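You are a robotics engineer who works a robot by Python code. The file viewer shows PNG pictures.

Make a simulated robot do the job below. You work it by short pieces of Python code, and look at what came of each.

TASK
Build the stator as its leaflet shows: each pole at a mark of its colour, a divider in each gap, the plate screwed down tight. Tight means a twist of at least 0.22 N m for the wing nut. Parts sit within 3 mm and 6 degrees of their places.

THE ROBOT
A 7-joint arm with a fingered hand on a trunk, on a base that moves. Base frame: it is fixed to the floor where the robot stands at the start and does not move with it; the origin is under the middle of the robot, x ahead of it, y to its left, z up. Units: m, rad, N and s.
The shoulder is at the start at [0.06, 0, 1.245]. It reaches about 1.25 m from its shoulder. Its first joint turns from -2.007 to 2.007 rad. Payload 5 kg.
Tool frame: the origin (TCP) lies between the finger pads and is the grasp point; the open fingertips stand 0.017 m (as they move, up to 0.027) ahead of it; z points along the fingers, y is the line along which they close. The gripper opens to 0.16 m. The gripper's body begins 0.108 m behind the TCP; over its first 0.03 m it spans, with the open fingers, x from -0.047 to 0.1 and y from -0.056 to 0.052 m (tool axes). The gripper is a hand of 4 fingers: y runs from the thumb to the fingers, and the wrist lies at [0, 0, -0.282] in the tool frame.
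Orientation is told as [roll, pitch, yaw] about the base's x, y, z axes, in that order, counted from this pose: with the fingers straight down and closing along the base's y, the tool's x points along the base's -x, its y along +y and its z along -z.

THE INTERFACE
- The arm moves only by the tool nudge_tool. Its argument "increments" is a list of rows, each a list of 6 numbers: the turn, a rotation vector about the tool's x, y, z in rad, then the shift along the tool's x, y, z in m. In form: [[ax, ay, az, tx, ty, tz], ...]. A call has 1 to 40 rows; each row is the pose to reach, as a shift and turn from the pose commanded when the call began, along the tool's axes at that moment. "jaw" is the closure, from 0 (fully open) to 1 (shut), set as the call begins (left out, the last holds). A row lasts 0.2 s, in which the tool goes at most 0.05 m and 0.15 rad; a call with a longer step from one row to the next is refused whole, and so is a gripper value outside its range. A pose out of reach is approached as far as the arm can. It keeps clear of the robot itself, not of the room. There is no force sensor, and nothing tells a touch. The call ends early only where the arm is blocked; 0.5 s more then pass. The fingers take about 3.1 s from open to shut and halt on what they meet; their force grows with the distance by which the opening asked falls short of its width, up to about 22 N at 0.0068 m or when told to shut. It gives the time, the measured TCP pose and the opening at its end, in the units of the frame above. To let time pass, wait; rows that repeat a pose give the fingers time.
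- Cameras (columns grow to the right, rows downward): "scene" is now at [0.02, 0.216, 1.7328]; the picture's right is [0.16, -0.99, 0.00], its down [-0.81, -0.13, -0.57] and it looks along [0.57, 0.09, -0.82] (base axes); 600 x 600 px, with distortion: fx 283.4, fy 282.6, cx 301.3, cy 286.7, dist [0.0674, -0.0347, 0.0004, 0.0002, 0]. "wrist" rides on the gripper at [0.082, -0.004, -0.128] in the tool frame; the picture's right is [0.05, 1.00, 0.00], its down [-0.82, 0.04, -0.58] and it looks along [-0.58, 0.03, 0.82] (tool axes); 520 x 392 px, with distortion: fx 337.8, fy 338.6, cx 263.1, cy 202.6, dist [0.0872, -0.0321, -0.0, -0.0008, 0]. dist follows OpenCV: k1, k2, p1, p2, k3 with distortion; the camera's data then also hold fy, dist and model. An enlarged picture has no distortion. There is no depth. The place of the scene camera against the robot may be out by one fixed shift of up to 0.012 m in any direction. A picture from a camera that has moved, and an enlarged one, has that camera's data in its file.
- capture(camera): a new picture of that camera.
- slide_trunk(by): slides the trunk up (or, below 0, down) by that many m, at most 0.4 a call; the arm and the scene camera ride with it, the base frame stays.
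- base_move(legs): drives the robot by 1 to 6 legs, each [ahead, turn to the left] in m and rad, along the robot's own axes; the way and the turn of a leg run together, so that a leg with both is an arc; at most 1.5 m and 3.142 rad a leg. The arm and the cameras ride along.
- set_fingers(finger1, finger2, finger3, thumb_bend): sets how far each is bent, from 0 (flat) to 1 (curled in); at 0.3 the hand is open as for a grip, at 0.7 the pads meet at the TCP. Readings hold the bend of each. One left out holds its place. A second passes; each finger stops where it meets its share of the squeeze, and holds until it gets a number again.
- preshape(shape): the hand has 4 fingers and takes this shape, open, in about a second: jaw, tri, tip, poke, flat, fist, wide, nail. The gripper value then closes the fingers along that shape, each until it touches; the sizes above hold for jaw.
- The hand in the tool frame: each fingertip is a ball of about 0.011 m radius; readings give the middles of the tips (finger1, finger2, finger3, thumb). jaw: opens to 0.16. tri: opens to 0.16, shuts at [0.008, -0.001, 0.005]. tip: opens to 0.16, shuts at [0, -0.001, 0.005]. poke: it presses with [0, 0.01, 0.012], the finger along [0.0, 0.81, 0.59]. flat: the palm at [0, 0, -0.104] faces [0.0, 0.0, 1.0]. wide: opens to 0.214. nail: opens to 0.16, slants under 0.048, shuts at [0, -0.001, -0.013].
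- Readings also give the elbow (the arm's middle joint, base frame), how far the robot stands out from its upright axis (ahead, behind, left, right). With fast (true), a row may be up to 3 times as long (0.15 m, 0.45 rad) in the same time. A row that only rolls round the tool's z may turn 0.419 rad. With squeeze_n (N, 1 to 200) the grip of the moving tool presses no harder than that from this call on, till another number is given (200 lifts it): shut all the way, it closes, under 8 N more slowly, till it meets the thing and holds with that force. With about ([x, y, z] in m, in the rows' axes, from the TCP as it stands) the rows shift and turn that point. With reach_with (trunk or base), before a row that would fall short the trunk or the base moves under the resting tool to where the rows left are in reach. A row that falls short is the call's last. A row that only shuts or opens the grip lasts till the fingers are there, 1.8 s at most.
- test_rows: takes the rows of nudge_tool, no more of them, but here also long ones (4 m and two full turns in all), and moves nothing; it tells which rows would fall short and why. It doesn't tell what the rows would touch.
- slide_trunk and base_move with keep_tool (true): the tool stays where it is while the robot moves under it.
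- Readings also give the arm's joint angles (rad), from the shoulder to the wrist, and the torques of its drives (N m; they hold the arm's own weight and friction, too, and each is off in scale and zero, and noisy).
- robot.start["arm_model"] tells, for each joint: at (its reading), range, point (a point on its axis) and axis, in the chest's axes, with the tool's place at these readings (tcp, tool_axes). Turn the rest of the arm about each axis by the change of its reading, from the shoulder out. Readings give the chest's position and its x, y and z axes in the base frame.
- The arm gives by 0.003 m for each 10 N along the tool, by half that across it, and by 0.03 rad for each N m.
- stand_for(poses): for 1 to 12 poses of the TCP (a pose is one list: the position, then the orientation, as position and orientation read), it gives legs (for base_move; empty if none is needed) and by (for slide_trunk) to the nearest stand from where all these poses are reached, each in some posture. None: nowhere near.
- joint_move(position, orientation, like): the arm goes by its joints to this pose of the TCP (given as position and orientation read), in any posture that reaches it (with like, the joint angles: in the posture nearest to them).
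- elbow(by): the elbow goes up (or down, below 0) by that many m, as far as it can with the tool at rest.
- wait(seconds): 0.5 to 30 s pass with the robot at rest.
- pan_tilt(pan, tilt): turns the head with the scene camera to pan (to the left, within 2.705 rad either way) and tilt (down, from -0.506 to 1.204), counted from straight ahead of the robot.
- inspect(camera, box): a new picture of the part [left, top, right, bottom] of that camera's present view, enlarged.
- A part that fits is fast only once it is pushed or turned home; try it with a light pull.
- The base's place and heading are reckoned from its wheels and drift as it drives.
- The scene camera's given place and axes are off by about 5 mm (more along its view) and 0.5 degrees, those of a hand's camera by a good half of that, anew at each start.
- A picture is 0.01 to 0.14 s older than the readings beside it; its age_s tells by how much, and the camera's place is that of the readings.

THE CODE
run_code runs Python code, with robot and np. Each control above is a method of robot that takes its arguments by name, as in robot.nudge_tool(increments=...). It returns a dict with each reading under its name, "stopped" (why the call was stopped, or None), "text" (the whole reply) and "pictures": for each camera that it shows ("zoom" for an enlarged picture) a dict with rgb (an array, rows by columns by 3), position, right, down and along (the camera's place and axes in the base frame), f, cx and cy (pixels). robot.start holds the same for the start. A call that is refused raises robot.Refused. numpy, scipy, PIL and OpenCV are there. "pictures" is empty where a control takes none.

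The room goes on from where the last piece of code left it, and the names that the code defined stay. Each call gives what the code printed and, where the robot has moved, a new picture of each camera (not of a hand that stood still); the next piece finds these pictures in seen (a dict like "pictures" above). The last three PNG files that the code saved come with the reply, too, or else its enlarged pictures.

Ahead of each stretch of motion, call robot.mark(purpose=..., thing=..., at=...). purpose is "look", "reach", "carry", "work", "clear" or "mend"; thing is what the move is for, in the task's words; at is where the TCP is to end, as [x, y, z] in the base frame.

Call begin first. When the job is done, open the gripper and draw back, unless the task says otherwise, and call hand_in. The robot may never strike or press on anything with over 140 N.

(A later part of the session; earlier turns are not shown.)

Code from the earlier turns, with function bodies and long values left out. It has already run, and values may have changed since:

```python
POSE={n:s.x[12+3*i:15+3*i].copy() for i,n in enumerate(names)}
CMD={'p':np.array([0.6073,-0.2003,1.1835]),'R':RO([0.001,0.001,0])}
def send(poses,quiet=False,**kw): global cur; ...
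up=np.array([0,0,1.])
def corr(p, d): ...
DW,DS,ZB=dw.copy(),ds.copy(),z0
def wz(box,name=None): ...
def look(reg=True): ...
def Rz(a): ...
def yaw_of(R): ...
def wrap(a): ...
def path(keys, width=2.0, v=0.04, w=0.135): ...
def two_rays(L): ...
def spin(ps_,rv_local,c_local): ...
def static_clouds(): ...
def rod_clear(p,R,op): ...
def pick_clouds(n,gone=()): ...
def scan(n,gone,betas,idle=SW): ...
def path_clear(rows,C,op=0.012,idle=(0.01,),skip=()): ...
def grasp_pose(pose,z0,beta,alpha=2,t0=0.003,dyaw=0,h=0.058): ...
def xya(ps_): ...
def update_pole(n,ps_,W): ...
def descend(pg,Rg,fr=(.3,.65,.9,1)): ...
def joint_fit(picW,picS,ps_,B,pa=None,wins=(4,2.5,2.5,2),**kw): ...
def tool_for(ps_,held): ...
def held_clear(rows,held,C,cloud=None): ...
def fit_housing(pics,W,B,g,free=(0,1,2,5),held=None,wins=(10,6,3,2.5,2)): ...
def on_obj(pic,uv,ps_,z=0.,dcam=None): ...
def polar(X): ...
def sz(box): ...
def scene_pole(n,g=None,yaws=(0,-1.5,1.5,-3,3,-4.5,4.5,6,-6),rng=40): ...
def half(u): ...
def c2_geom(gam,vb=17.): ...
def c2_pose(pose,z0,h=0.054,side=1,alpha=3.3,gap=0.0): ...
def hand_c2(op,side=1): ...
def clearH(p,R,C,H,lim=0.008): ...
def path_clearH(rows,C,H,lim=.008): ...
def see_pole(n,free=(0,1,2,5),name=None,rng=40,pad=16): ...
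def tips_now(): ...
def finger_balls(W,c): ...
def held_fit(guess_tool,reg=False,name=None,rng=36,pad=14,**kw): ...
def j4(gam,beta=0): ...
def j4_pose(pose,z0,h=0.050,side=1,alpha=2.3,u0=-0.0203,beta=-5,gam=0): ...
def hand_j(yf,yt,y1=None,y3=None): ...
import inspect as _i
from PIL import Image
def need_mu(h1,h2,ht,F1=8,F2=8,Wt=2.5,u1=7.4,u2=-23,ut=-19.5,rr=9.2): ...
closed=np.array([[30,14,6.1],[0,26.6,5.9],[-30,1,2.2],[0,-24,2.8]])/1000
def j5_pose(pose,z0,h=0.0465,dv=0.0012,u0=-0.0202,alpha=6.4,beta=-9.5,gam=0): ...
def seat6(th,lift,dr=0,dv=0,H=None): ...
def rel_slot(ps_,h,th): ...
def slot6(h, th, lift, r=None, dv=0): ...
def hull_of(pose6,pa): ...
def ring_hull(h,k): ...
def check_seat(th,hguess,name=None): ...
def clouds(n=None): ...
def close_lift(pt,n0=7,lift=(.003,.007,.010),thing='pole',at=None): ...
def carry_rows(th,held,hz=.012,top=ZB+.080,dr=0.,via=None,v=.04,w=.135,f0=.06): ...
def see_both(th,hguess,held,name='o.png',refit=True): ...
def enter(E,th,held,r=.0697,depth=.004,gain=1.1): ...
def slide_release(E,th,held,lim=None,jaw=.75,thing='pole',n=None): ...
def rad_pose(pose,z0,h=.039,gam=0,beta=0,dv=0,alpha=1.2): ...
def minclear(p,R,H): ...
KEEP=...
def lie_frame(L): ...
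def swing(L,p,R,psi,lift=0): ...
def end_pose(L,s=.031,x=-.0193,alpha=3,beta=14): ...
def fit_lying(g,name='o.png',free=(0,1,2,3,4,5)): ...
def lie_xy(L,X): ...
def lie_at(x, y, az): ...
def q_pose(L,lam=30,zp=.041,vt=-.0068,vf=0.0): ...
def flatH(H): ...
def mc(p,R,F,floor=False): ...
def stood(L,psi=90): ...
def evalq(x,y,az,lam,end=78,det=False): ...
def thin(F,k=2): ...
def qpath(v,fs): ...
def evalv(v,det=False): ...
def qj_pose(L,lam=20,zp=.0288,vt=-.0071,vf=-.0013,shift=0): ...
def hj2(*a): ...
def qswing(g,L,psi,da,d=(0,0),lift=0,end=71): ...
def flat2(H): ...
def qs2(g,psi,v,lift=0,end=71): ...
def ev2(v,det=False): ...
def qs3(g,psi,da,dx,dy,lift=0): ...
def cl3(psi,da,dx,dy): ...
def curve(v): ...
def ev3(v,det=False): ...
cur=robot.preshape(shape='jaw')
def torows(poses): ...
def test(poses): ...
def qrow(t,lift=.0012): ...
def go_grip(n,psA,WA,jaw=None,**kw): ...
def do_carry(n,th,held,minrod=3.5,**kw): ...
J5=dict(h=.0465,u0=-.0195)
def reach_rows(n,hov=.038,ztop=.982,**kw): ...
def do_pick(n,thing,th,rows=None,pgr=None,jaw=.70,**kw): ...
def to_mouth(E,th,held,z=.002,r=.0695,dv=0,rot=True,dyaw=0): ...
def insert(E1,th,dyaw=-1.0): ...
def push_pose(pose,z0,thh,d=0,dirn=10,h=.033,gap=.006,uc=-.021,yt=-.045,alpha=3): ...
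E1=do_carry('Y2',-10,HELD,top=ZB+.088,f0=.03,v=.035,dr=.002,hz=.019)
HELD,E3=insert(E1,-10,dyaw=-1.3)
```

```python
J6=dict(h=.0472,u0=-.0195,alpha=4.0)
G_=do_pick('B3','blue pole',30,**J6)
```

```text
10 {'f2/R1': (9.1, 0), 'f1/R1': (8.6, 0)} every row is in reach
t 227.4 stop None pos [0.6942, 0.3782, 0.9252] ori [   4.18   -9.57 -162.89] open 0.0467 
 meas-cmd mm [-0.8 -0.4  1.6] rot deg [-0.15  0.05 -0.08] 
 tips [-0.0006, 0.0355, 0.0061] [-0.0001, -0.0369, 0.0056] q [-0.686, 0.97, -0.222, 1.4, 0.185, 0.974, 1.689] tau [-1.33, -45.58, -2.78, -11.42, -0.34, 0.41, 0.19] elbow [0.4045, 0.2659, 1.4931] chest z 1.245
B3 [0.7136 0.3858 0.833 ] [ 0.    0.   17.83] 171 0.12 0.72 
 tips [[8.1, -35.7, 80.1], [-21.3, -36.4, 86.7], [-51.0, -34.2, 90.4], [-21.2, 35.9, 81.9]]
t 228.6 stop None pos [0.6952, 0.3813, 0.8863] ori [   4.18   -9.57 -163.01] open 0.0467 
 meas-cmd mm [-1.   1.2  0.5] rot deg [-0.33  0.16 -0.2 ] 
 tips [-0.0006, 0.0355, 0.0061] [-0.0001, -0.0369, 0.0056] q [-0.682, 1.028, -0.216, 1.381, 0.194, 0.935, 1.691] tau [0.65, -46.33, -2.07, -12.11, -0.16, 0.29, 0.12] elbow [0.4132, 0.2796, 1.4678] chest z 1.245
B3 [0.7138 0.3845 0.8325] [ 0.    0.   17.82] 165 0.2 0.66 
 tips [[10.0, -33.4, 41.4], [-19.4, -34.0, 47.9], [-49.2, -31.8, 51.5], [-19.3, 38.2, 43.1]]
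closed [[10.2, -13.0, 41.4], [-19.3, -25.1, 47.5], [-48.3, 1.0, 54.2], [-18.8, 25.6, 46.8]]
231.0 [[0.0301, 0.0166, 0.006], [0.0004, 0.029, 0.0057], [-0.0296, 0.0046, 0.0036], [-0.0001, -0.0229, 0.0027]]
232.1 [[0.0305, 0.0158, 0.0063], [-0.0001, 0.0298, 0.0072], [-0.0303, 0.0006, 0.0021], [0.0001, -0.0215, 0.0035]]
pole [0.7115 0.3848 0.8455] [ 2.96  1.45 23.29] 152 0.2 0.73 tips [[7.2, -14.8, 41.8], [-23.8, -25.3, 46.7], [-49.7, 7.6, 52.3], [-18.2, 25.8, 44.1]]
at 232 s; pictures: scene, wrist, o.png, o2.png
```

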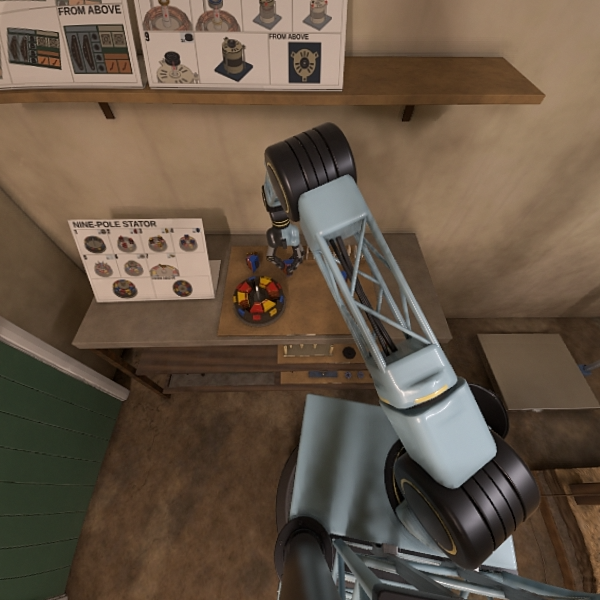

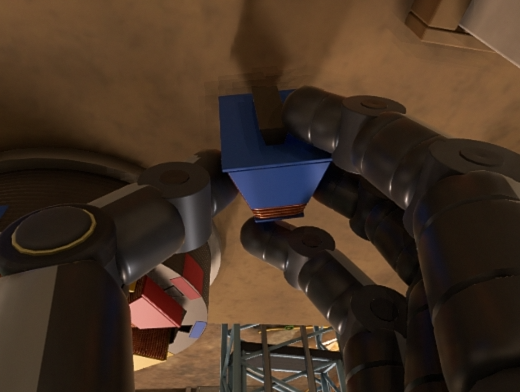

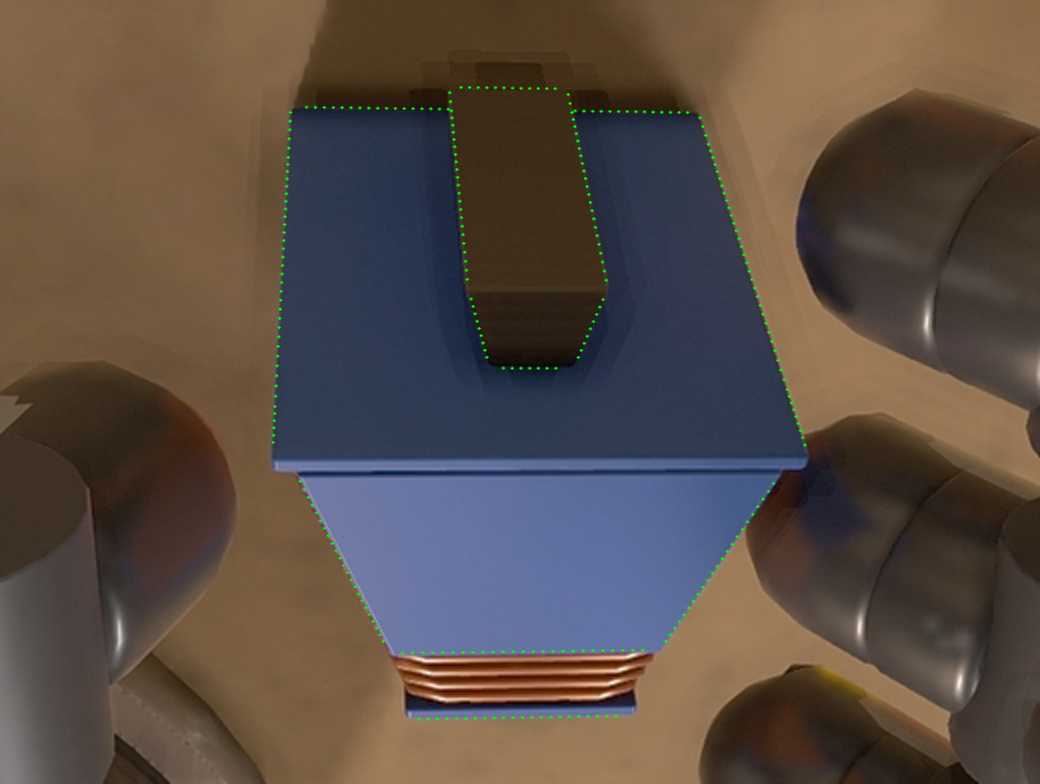

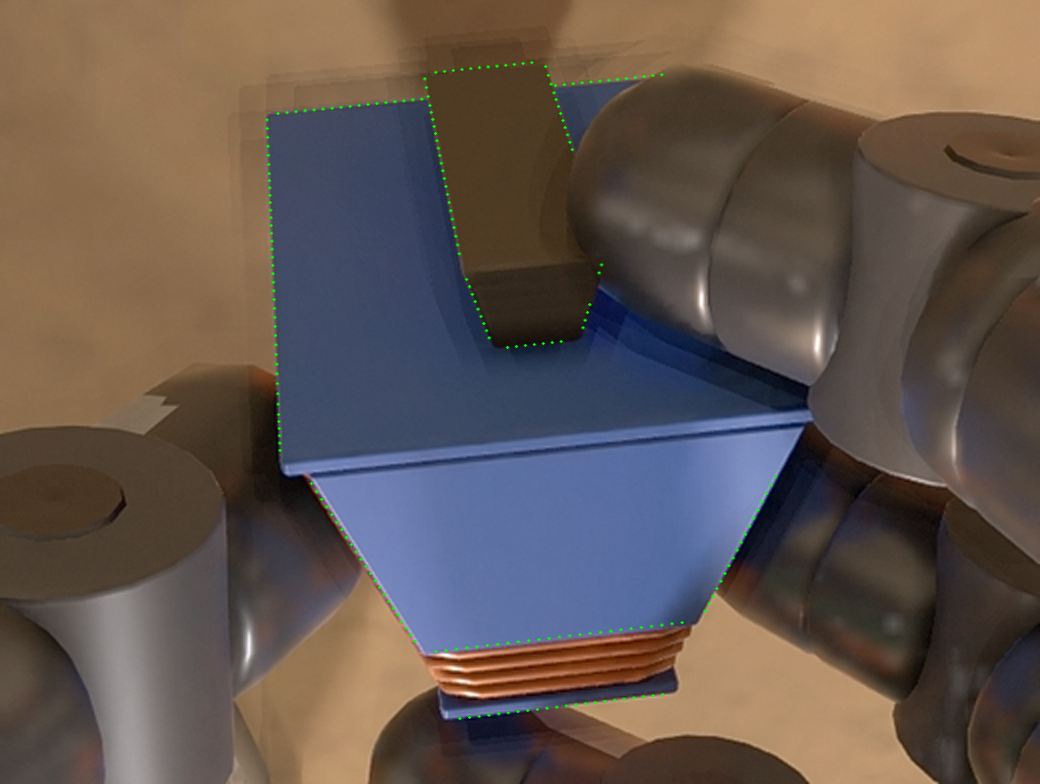

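```python
HELD=G_[0]
E1=do_carry('B3',30,HELD,top=ZB+.088,f0=.04,v=.035,dr=.002,hz=.019)
```

```text
11 {'R2': (8.8, 10), 'Y2': (8.8, 10)} {'f3/rod': (9.0, 10)} every row is in reach
t 235.0 stop None pos [0.5811, 0.4868, 0.9621] ori [   6.88   -8.08 -156.88] open 0.0181 
 meas-cmd mm [-2.   0.4  1.4] rot deg [ 0.05  0.28 -0.39] 
 tips [0.0004, 0.0291, 0.005] [0.0001, -0.0215, 0.0035] q [-0.923, 0.874, -0.229, 1.504, 0.138, 0.955, 1.829] tau [-0.11, -46.09, -3.0, -12.9, -0.34, 0.54, 0.1] elbow [0.3184, 0.3223, 1.5325] chest z 1.245
[[0.0303, 0.0148, 0.0067], [0.0004, 0.0291, 0.005], [-0.0303, 0.0006, 0.0021], [0.0001, -0.0215, 0.0035]]
pole n/med/inl 119 0.12 0.98 tips [[7.9, -13.8, 41.5], [-22.6, -24.5, 49.5], [-49.0, 7.2, 53.1], [-17.8, 25.6, 44.4]]
housing [0.5418 0.4579 0.8907] 30.01 268 0.11 
 fit : tongue tip (r,v,z) [77.07 -0.95 31.02] face bottom [68.91 -0.77 19.32] rot [ 0.48 -0.65 -0.59] 
 held: tongue tip (r,v,z) [77.23 -1.13 31.09] face bottom [68.9  -1.11 19.51] rot [ 0.06  0.14 -0.1 ]
at 235 s; pictures: scene, wrist, o.png
```

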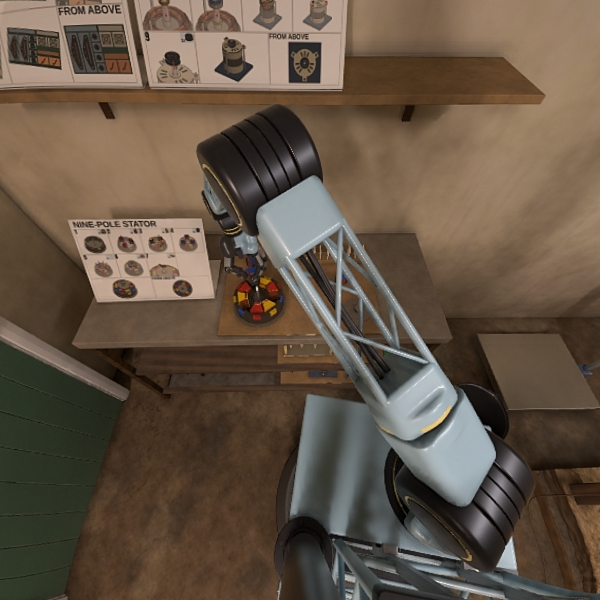

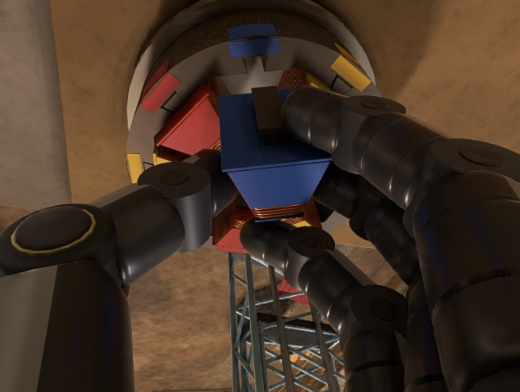

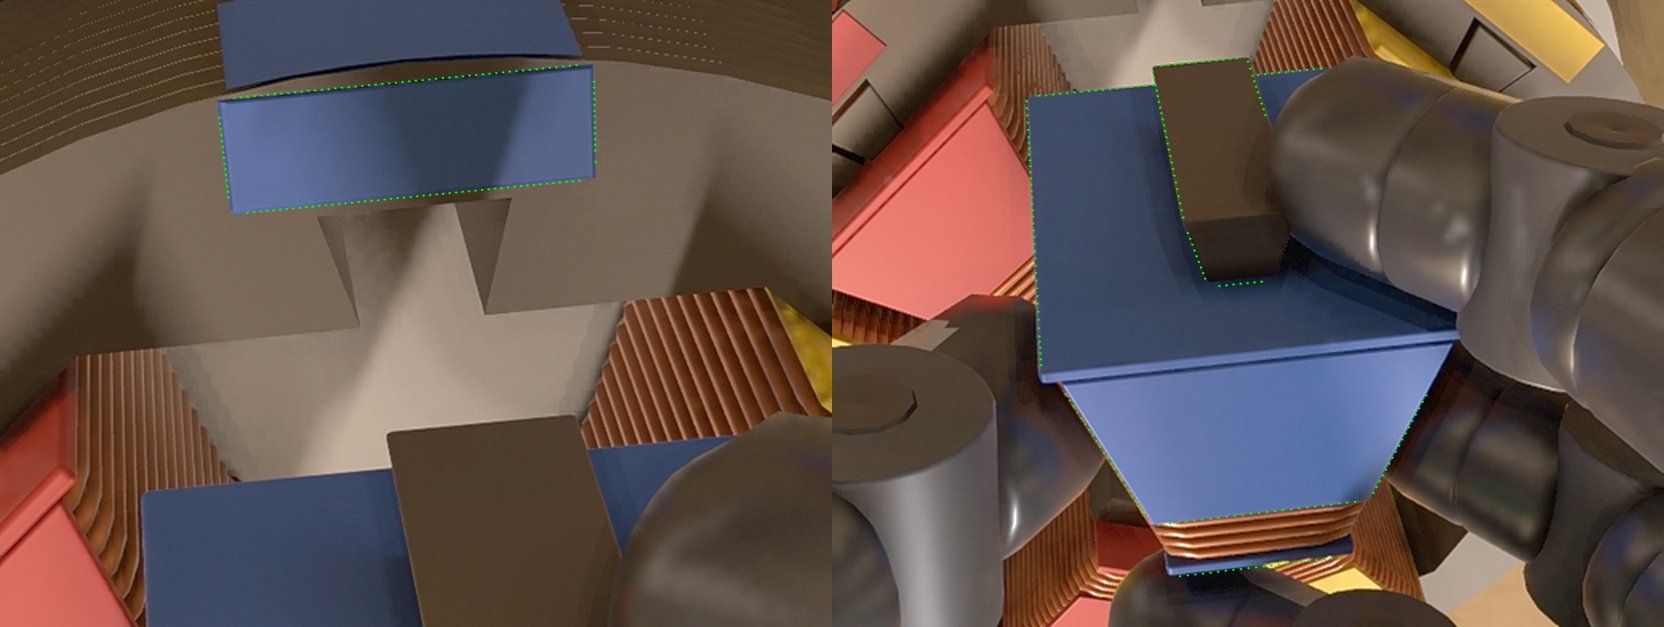

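```python
HELD,E3=insert(E1,30,dyaw=-1.1)
```

```text
move mm [  0.2   1.7 -28.2] [-0.7  0.3 -0.5]
pole n/med/inl 109 0.15 1.0 tips [[6.6, -14.2, 41.7], [-24.3, -24.8, 48.0], [-50.2, 7.3, 52.2], [-18.6, 26.7, 43.1]]
housing [0.5415 0.458  0.8906] 30.0 236 0.12 
 fit : tongue tip (r,v,z) [80.03 -0.12  3.96] face bottom [71.7  -0.53 -7.61] rot [-1.62  0.16  0.56] 
 held: tongue tip (r,v,z) [78.91 -0.13  3.15] face bottom [70.63 -0.12 -8.47] rot [-0.31 -0.13 -0.5 ]
move mm [-0.9 -0.4 -6.1] [0. 0. 0.]
t 237.1 stop None pos [0.582, 0.4877, 0.9264] ori [   7.85   -8.48 -157.05] open 0.0181 
 meas-cmd mm [-0.4 -0.   0.1] rot deg [-0.26 -0.06  0.09] 
 tips [0.0004, 0.0291, 0.005] [0.0, -0.0229, 0.0043] q [-0.93, 0.932, -0.23, 1.482, 0.138, 0.932, 1.84] tau [-0.14, -46.11, -3.53, -13.27, -0.38, 0.66, 0.11] elbow [0.3228, 0.3344, 1.5079] chest z 1.245
[[0.0294, 0.0146, 0.0053], [0.0004, 0.0291, 0.005], [-0.0303, 0.0006, 0.0021], [0.0, -0.0229, 0.0043]]
pole n/med/inl 119 0.11 1.0 tips [[6.6, -14.2, 41.6], [-24.3, -24.8, 48.3], [-50.2, 7.3, 52.6], [-18.7, 26.6, 43.1]]
housing [0.5412 0.4596 0.8907] 29.92 258 0.11 
 fit : tongue tip (r,v,z) [78.64  0.21 -3.16] face bottom [ 70.44  -0.15 -14.83] rot [-1.42 -0.49  0.46] 
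 held: tongue tip (r,v,z) [77.1   0.02 -4.11] face bottom [ 68.84   0.03 -15.73] rot [-0.34 -0.19 -0.53]
at 237 s; pictures: scene, wrist, o1.png, o2.png
```

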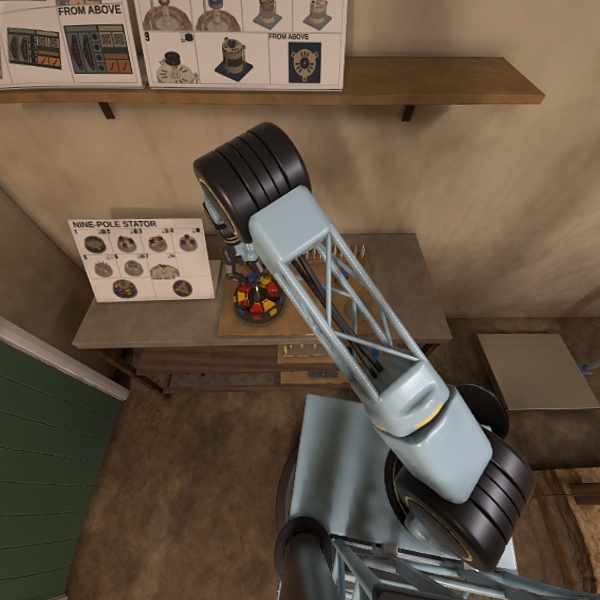

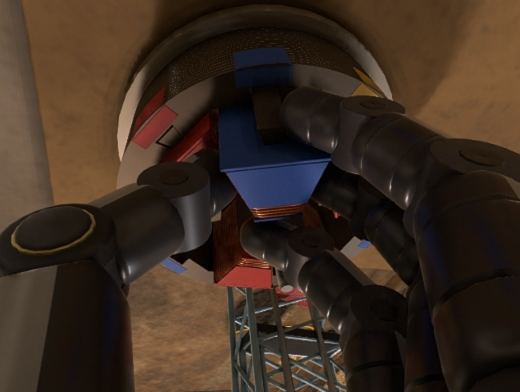

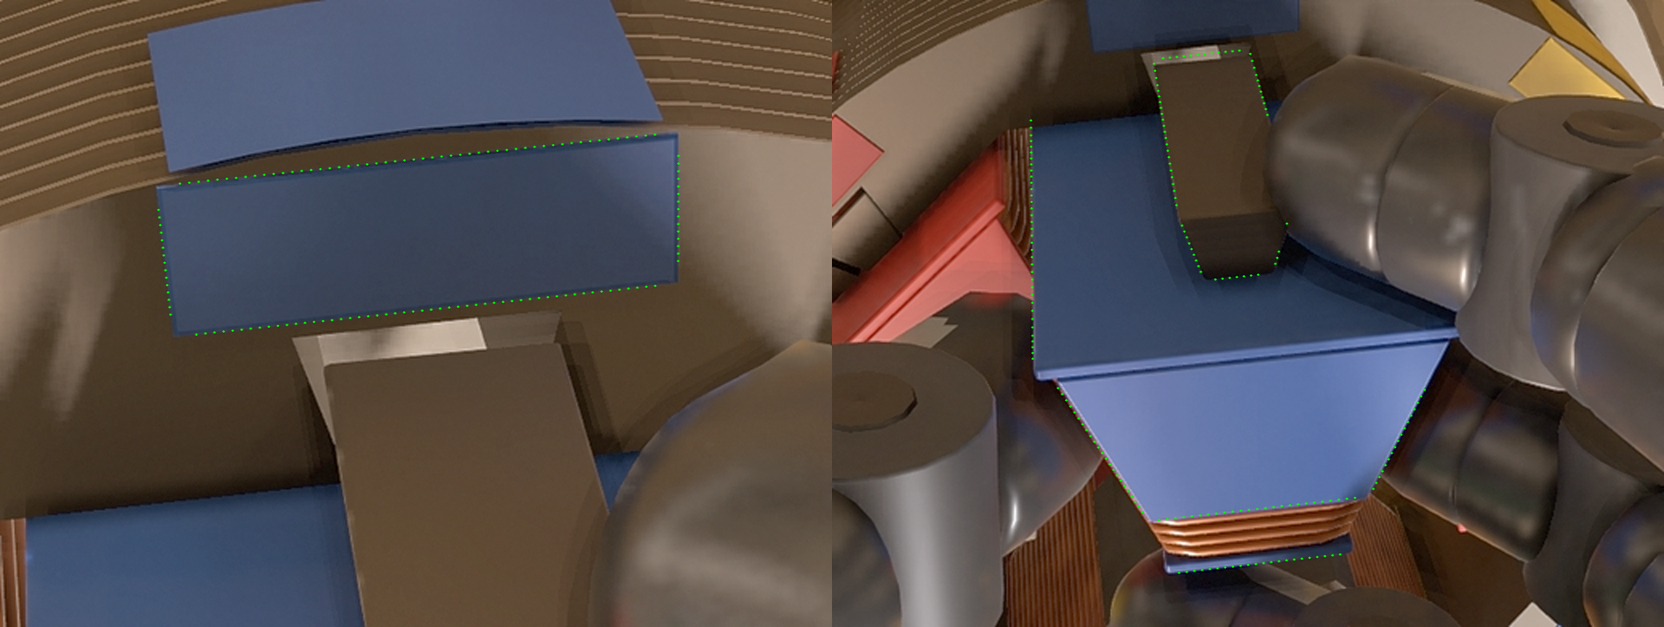

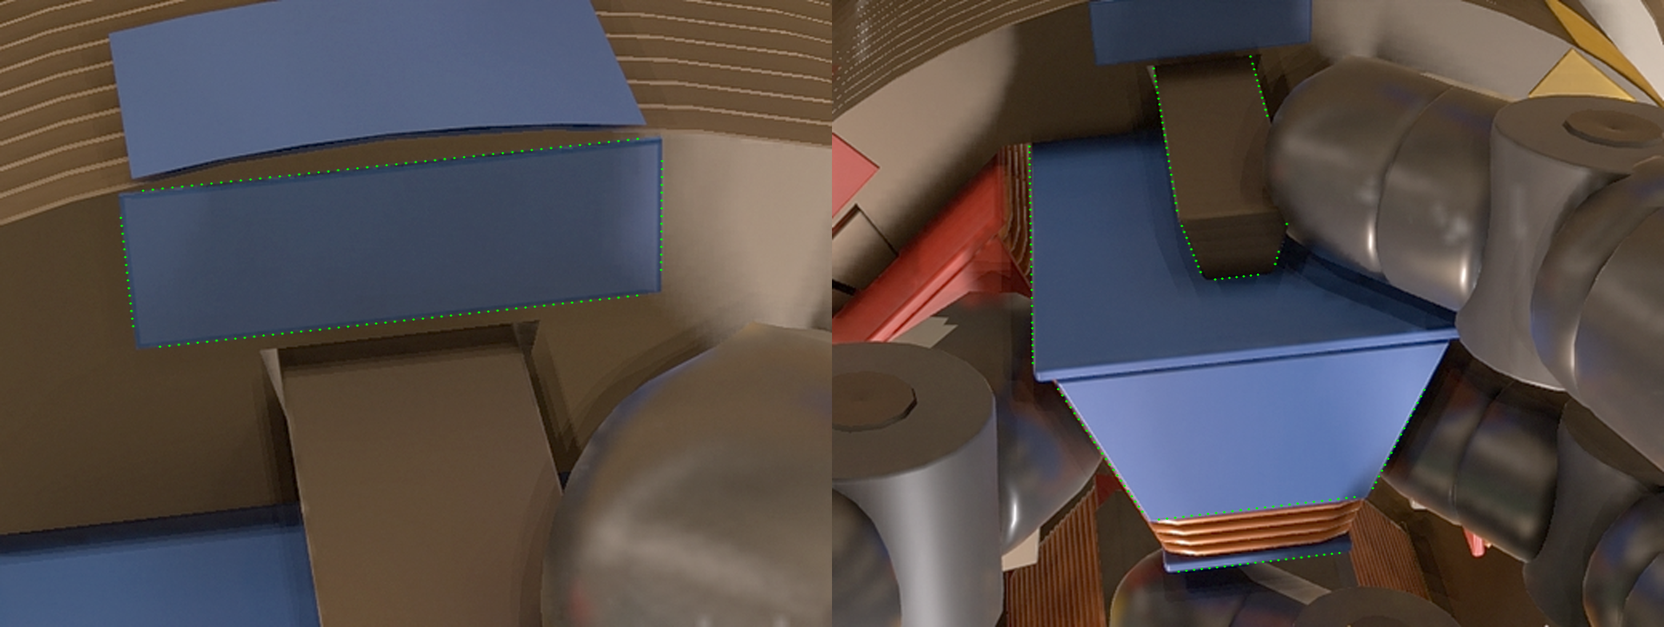

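```python
h_,ps_,W=slide_release(E3,30,HELD,thing='blue pole',n='B3',lim=-19.5,jaw=.76);print(cur['fingertips'],cur['position'],cur['joint torques'])
```

```text
down 3.8 to -19.5
[0.583, 0.4879, 0.9252] [[0.0294, 0.0146, 0.0053], [0.0004, 0.0291, 0.005], [-0.0303, 0.0006, 0.0021], [0.0, -0.0229, 0.0043]] None
seat: face bottom (r,v,z) [ 70.59   1.18 -46.13] tongue top [78.89  1.24  1.57] rot [0.   0.   0.38] 92 0.24 | housing [0.5422 0.4583 0.8907] 29.99
[[0.0295, 0.0301, 0.0067], [0.0005, 0.0339, 0.0063], [-0.0305, 0.0289, 0.0057], [-0.0006, -0.0395, 0.0046]] [0.5827, 0.4878, 0.9236] [-0.92, -40.81, -2.62, -10.36, -0.25, 0.39, 0.19]
at 240 s; pictures: scene, wrist, w.png, o.png
```

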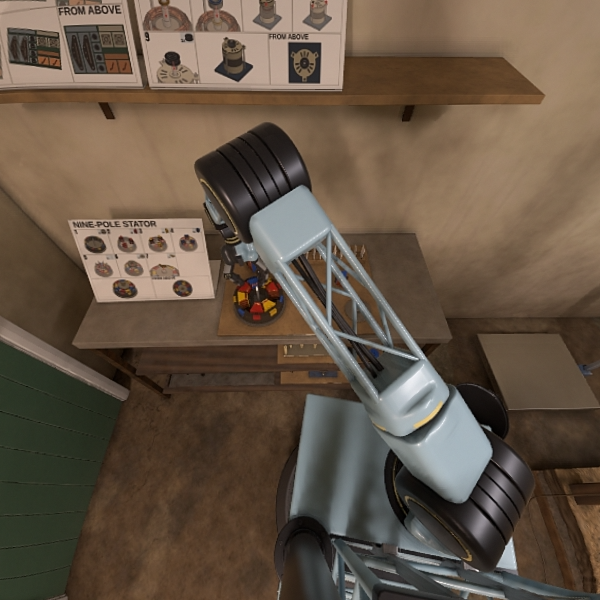

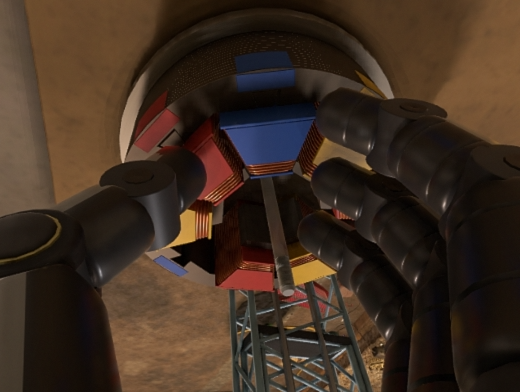

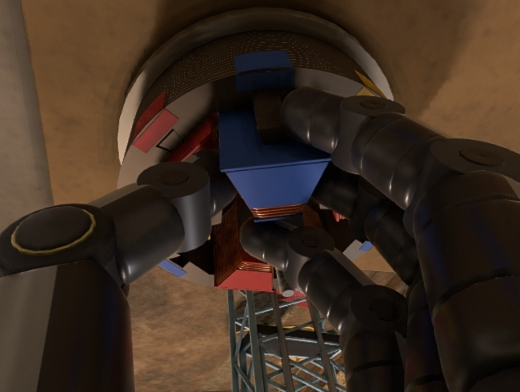

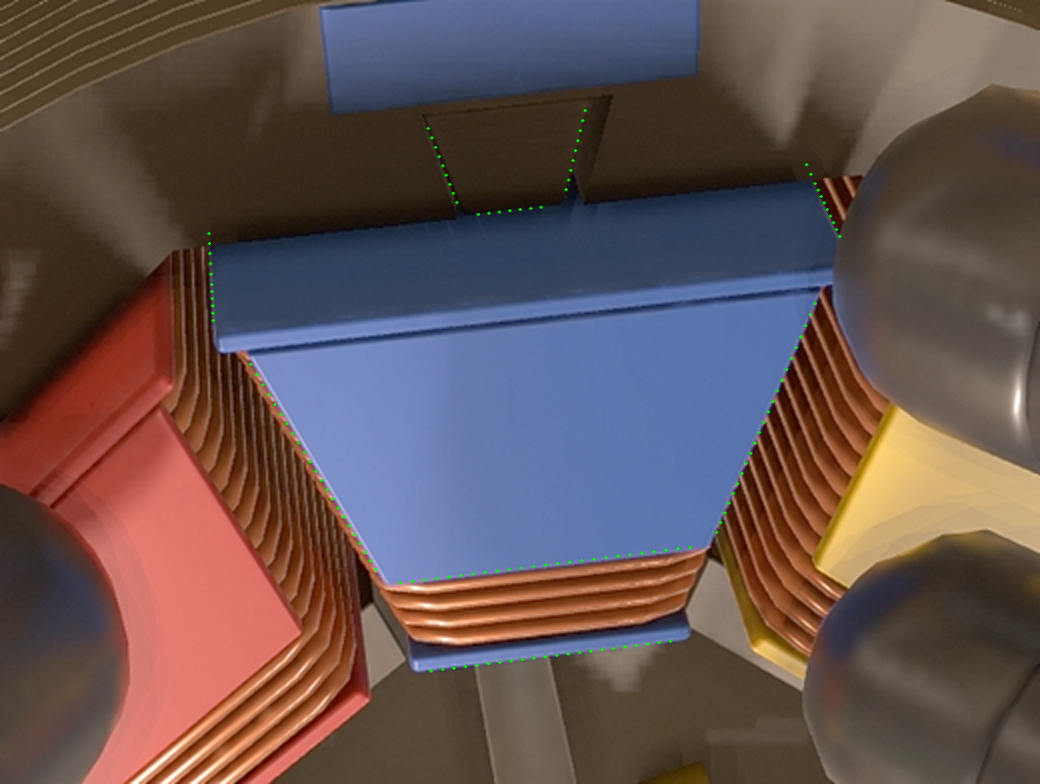

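```python
def reach_rows2(n,dy_deg,hov=.038,ztop=.985,**kw):
    pg,Rg=j5_pose(POSE[n],ZB,**kw);ph=pg+up*hov;p0_=CMD['p'].copy();R0_=CMD['R'].copy()
    y0=yaw_of(R0_);dy=np.radians(dy_deg)+wrap(yaw_of(Rg)-y0-np.radians(dy_deg));print('roll',np.degrees(dy))
    keys=[(np.r_[p0_[:2],ztop-.008],R0_,.03)]
    for f in (.3,.6,.88): keys.append((np.r_[p0_[:2]+(ph-p0_)[:2]*f,ztop],Rz(dy*f-dy)@Rg,.04))
    keys+=[(ph+up*.012,Rg,.04),(ph,Rg,.015)]
    return path(keys,width=2.0,w=.147),pg
rows,pgr=reach_rows2('B2',236,**J6);print(len(rows),path_clearH(rows,clouds(),hj2(35,-40),.010),test(rows))
pg,Rg=j5_pose(POSE['B2'],ZB,**J6);print('  at grip',clearH(pg,Rg,clouds('B2'),hj2(35,-37)))
```

```text
roll 241.75709782005256
34 {'thumb/R2': (5.2, 0)} every row is in reach
  at grip {}
at 240 s; pictures: scene, wrist
```

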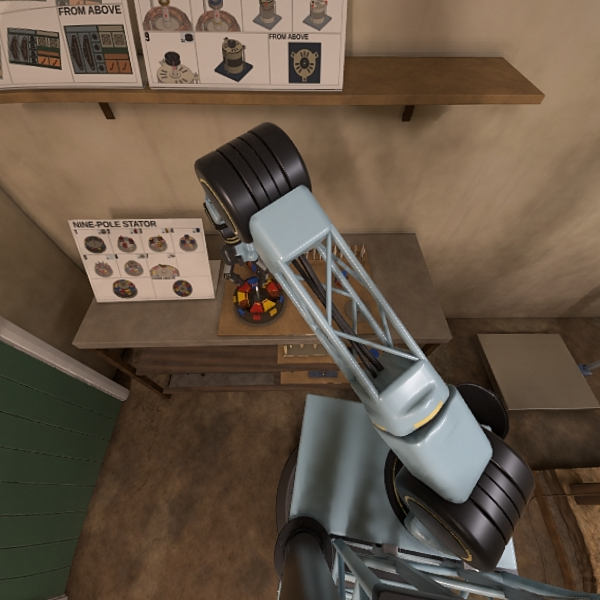

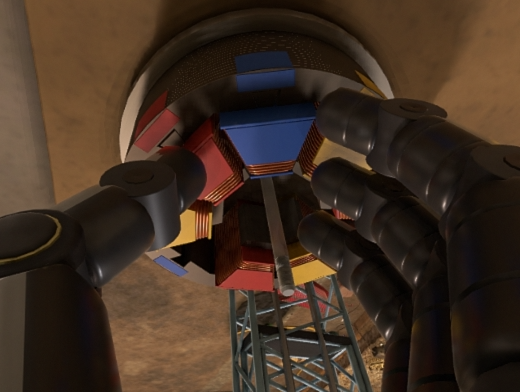

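```python
r=test(rows+[(pg+up*.02,Rg),(pg,Rz(np.radians(5))@Rg)]);print(r)
if r.startswith('every'):
    robot.mark(purpose='reach',thing='blue pole',at=[float(v) for v in pgr]);send(rows,jaw=.70)
    psA,WA,BA,picA=see_pole('B2',name='o.png')
```

```text
every row is in reach
t 247.6 stop None pos [0.6882, 0.1698, 0.9228] ori [ 4.3  -9.51 85.14] open 0.0473 
 meas-cmd mm [ 1.  -0.1 -0.8] rot deg [0.05 0.23 0.07] 
 tips [0.0005, 0.0339, 0.0063] [0.0005, -0.0378, 0.0053] q [0.459, 1.033, 0.909, 1.82, -0.867, 0.778, -2.213] tau [0.07, -37.94, 12.21, -7.85, 0.07, -0.01, 0.31] elbow [0.4709, -0.1654, 1.4801] chest z 1.2454
B2 [0.6863 0.1495 0.8334] [  0.     0.   -94.09] 164 0.44 0.7 
 tips [[8.2, -34.3, 80.0], [-21.2, -33.5, 85.7], [-50.7, -33.0, 91.3], [-21.2, 38.1, 81.4]]
at 248 s; pictures: scene, wrist, o.png
```

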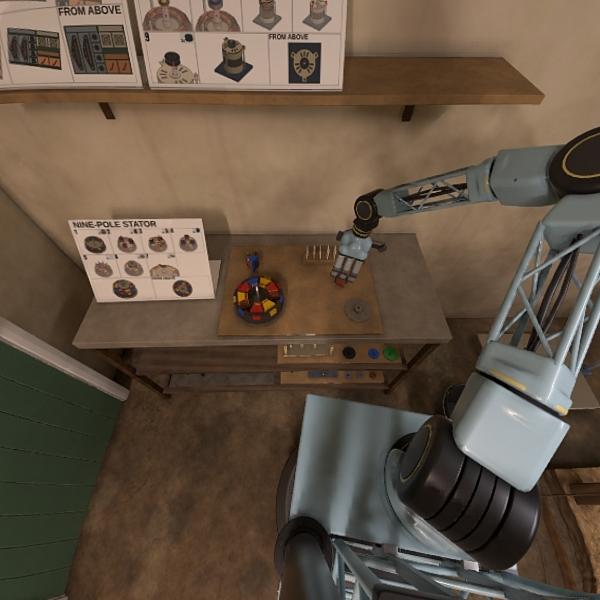

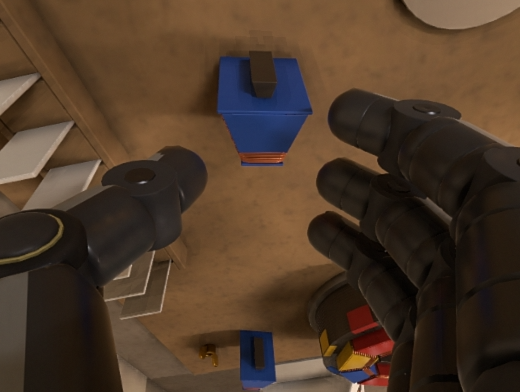

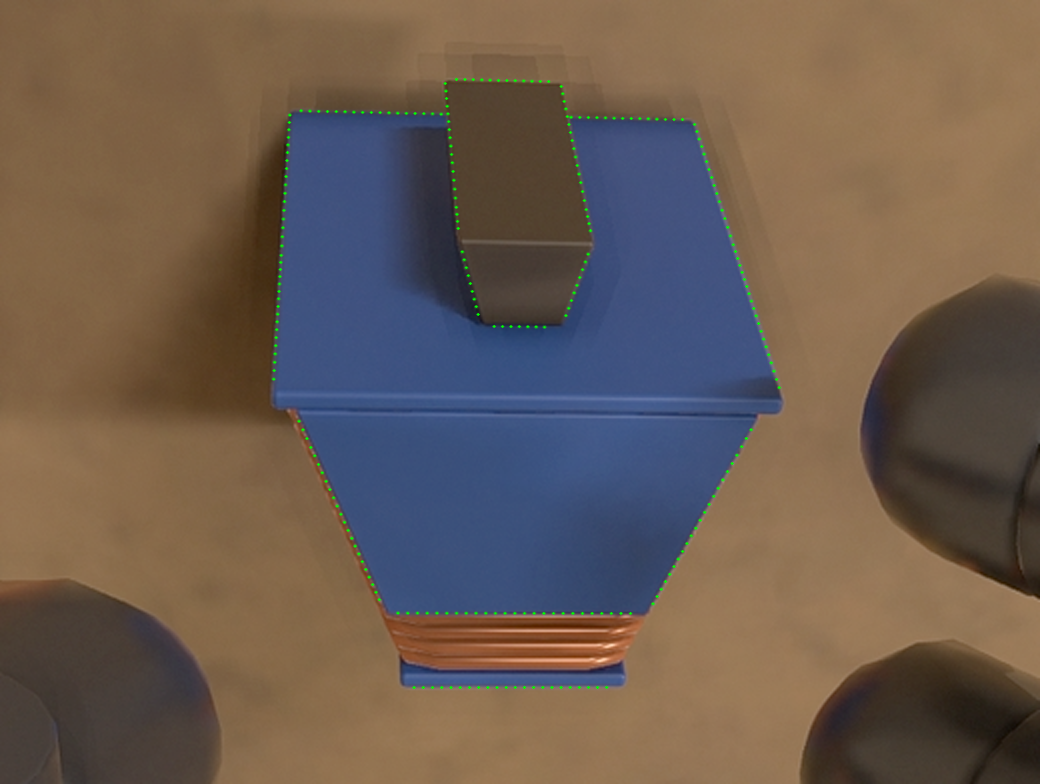

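```python
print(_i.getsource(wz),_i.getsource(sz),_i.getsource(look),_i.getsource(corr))
W,B=look(False)
KEEP['B2hover']=dict(W=W,cmd=dict(p=CMD['p'].copy(),R=CMD['R'].copy()),z=[wz([0,50,130,200]),wz([90,220,200,330]),wz([170,320,250,385]),wz([390,0,520,98])])
KEEP['sceneB2']=dict(z=[sz([225,265,295,335]),sz([225,235,275,285]),sz([295,225,355,285]),sz([330,285,385,340])])
k=KEEP['B2hover']['z']
Image.fromarray(k[0]['rgb']).save('a.png');Image.fromarray(k[2]['rgb']).save('b.png')
k=KEEP['sceneB2']['z'];Image.fromarray(np.vstack([np.hstack([k[0]['rgb'],k[1]['rgb']]),np.hstack([k[2]['rgb'],k[3]['rgb']])])).resize((1400,1400)).save('c.png')
```

```text
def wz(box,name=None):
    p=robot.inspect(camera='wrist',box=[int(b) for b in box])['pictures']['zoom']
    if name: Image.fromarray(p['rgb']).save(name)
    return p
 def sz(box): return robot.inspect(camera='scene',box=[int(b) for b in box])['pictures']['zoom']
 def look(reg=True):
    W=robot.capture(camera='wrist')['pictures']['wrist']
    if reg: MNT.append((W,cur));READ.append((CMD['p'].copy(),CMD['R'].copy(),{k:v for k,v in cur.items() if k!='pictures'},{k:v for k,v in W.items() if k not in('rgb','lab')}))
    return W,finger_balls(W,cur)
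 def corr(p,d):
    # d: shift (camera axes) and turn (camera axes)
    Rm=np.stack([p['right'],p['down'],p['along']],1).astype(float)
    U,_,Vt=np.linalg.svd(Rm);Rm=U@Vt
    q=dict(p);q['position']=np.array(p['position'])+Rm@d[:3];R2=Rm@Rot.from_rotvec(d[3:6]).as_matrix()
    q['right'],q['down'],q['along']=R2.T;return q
at 248 s; pictures: a.png, b.png, c.png
```

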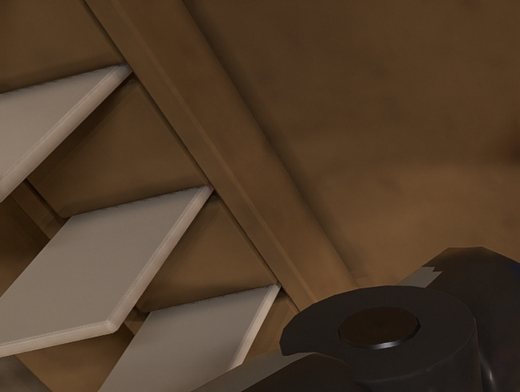

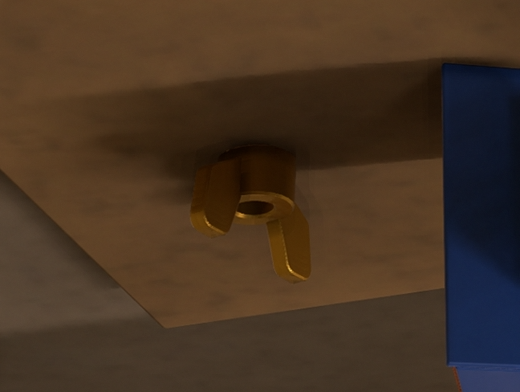

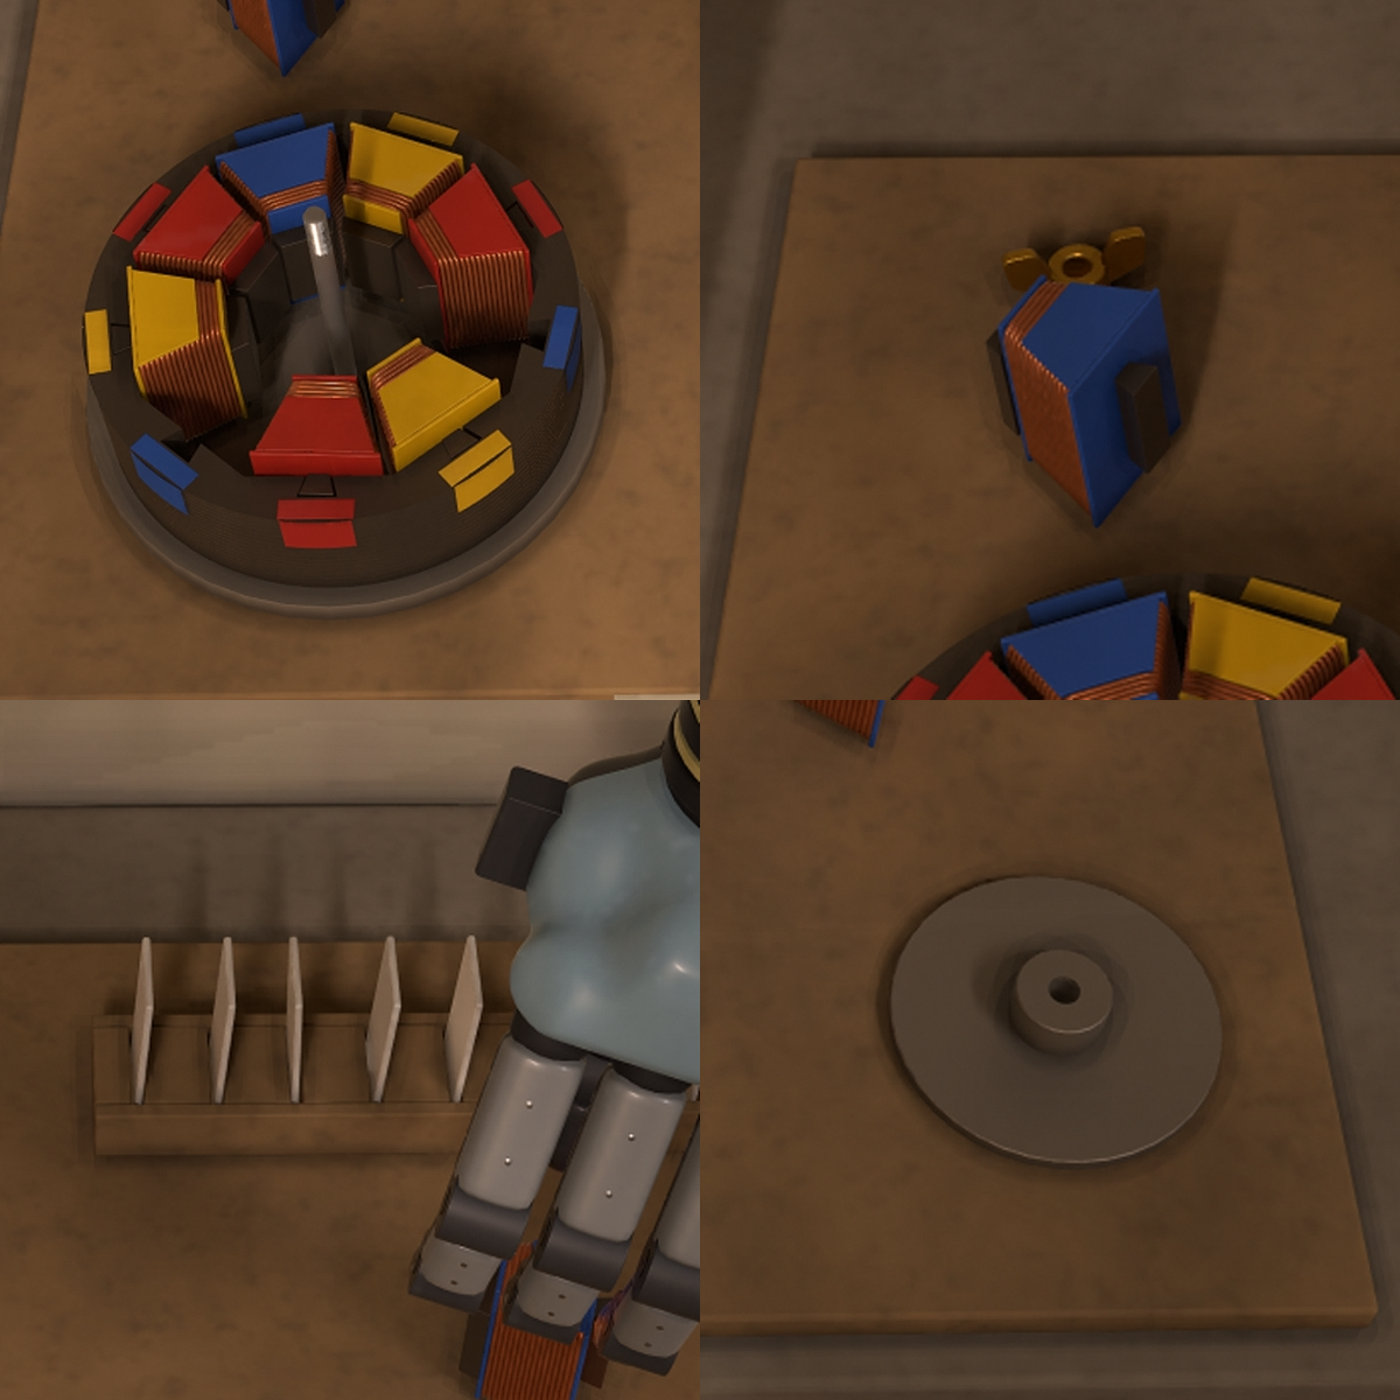

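```python
ptA,ok=go_grip('B2',psA,WA,**J6)
W,B=look(False);KEEP['B2low']=dict(W=W,cmd=dict(p=CMD['p'].copy(),R=CMD['R'].copy()),z=[wz([0,50,130,200]),wz([0,100,200,330])])
if ok: G_=close_lift(ptA,n0=6,thing='blue pole',at=tool_for(seat6(-90,.02),E1['pt'])[0])
```

```text
t 248.8 stop None pos [0.6869, 0.1683, 0.8875] ori [ 3.72 -9.63 84.8 ] open 0.0473 
 meas-cmd mm [ 0.1 -0.   1. ] rot deg [ 0.17 -0.1  -0.27] 
 tips [0.0005, 0.0339, 0.0063] [0.0005, -0.0378, 0.0053] q [0.436, 1.066, 0.86, 1.824, -0.909, 0.719, -2.187] tau [-0.32, -37.72, 13.5, -6.32, 0.13, -0.21, 0.26] elbow [0.483, -0.1617, 1.4636] chest z 1.2454
B2 [0.6861 0.1502 0.8328] [  0.     0.   -94.73] 167 0.33 0.63 
 tips [[10.4, -35.6, 44.5], [-19.0, -34.9, 50.3], [-48.5, -34.6, 56.0], [-19.2, 36.7, 46.6]]
closed [[10.5, -15.3, 44.1], [-19.0, -27.6, 50.2], [-48.0, -1.6, 57.2], [-18.7, 23.1, 49.9]]
at 249 s; pictures: scene, wrist, o.png
```

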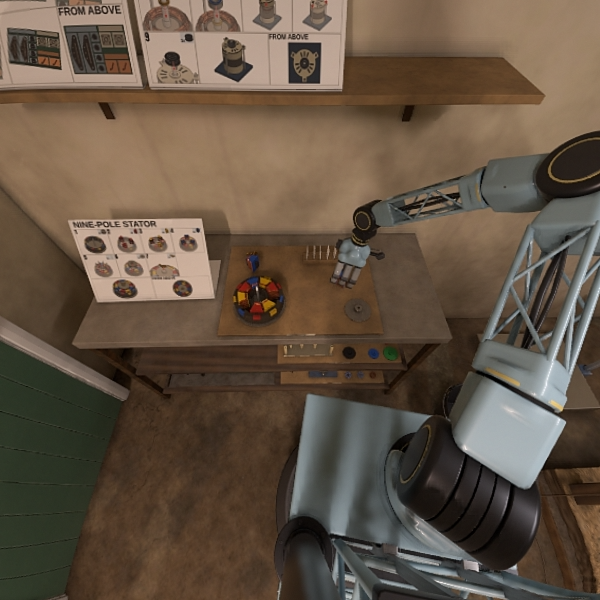

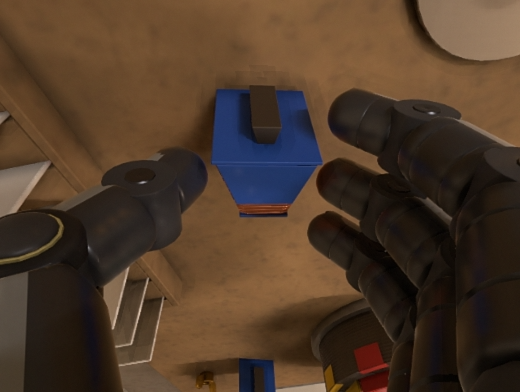

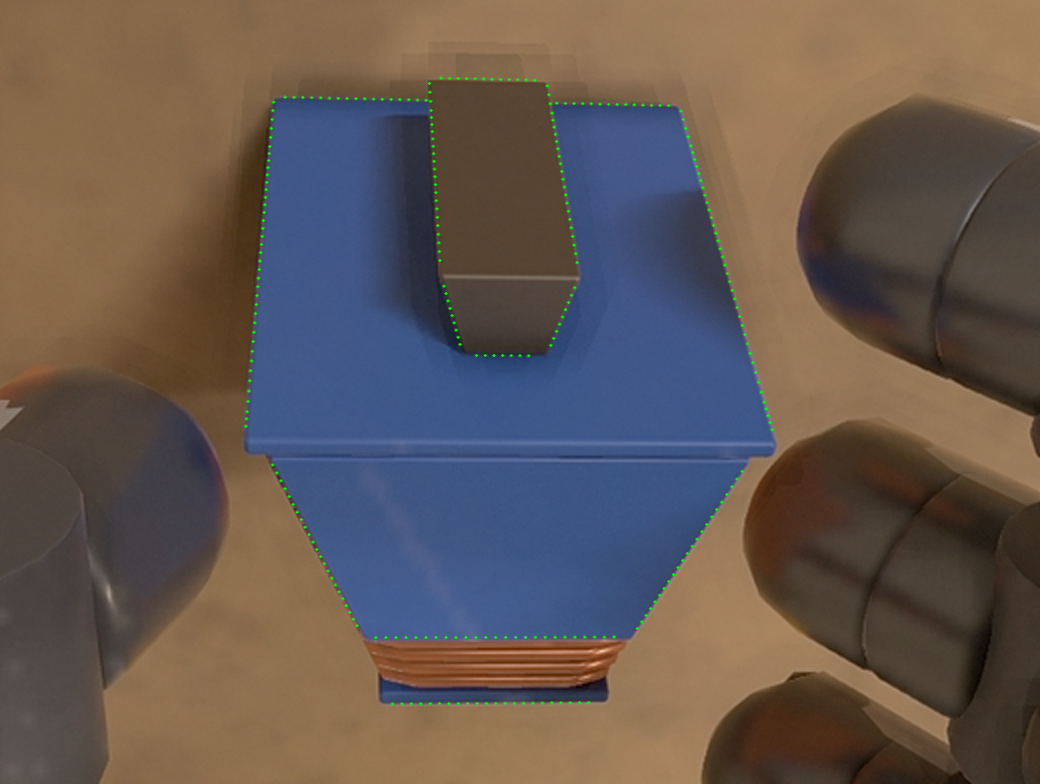

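```python
def close_lift2(pt,dp,n0=6,lift=(.003,.007,.010),thing='pole',at=None):
    pg=CMD['p']+dp;Rg=CMD['R'].copy();pt=pt.copy();pt[:3]-=Rg.T@dp
    send([(pg,Rg)]*n0,jaw=1.0,quiet=True);print(cur['time_s'],cur['fingertips'])
    robot.mark(purpose='carry',thing=thing,at=[float(v) for v in (pg+up*.01 if at is None else at)])
    send([(pg+up*d,Rg) for d in lift],quiet=True);print(cur['time_s'],cur['fingertips'])
    return held_fit(spin(pt,np.radians([0,0,3.7]),(-.01,0,.045)),name='o2.png',good=.64,tilts=(0,-2,2,-5,5))
G_=close_lift2(ptA,np.array([0,0,-.0013]),thing='blue pole',at=tool_for(seat6(-90,.02),E1['pt'])[0])
```

```text
250.5 [[0.0296, 0.0131, 0.0068], [-0.0003, 0.0278, 0.0063], [-0.0294, 0.0132, 0.0068], [-0.0001, -0.0298, 0.0045]]
251.7 [[0.0299, 0.0106, 0.0061], [-0.0003, 0.0278, 0.0063], [-0.0307, 0.0015, 0.0022], [-0.0004, -0.0235, 0.0032]]
pole [0.6923 0.1554 0.8376] [  6.88   5.98 -88.63] 94 0.23 0.63 tips [[8.5, -11.9, 49.7], [-23.2, -25.2, 54.0], [-49.8, 4.8, 54.9], [-17.4, 25.6, 48.1]]
at 252 s; pictures: scene, wrist, o2.png
```

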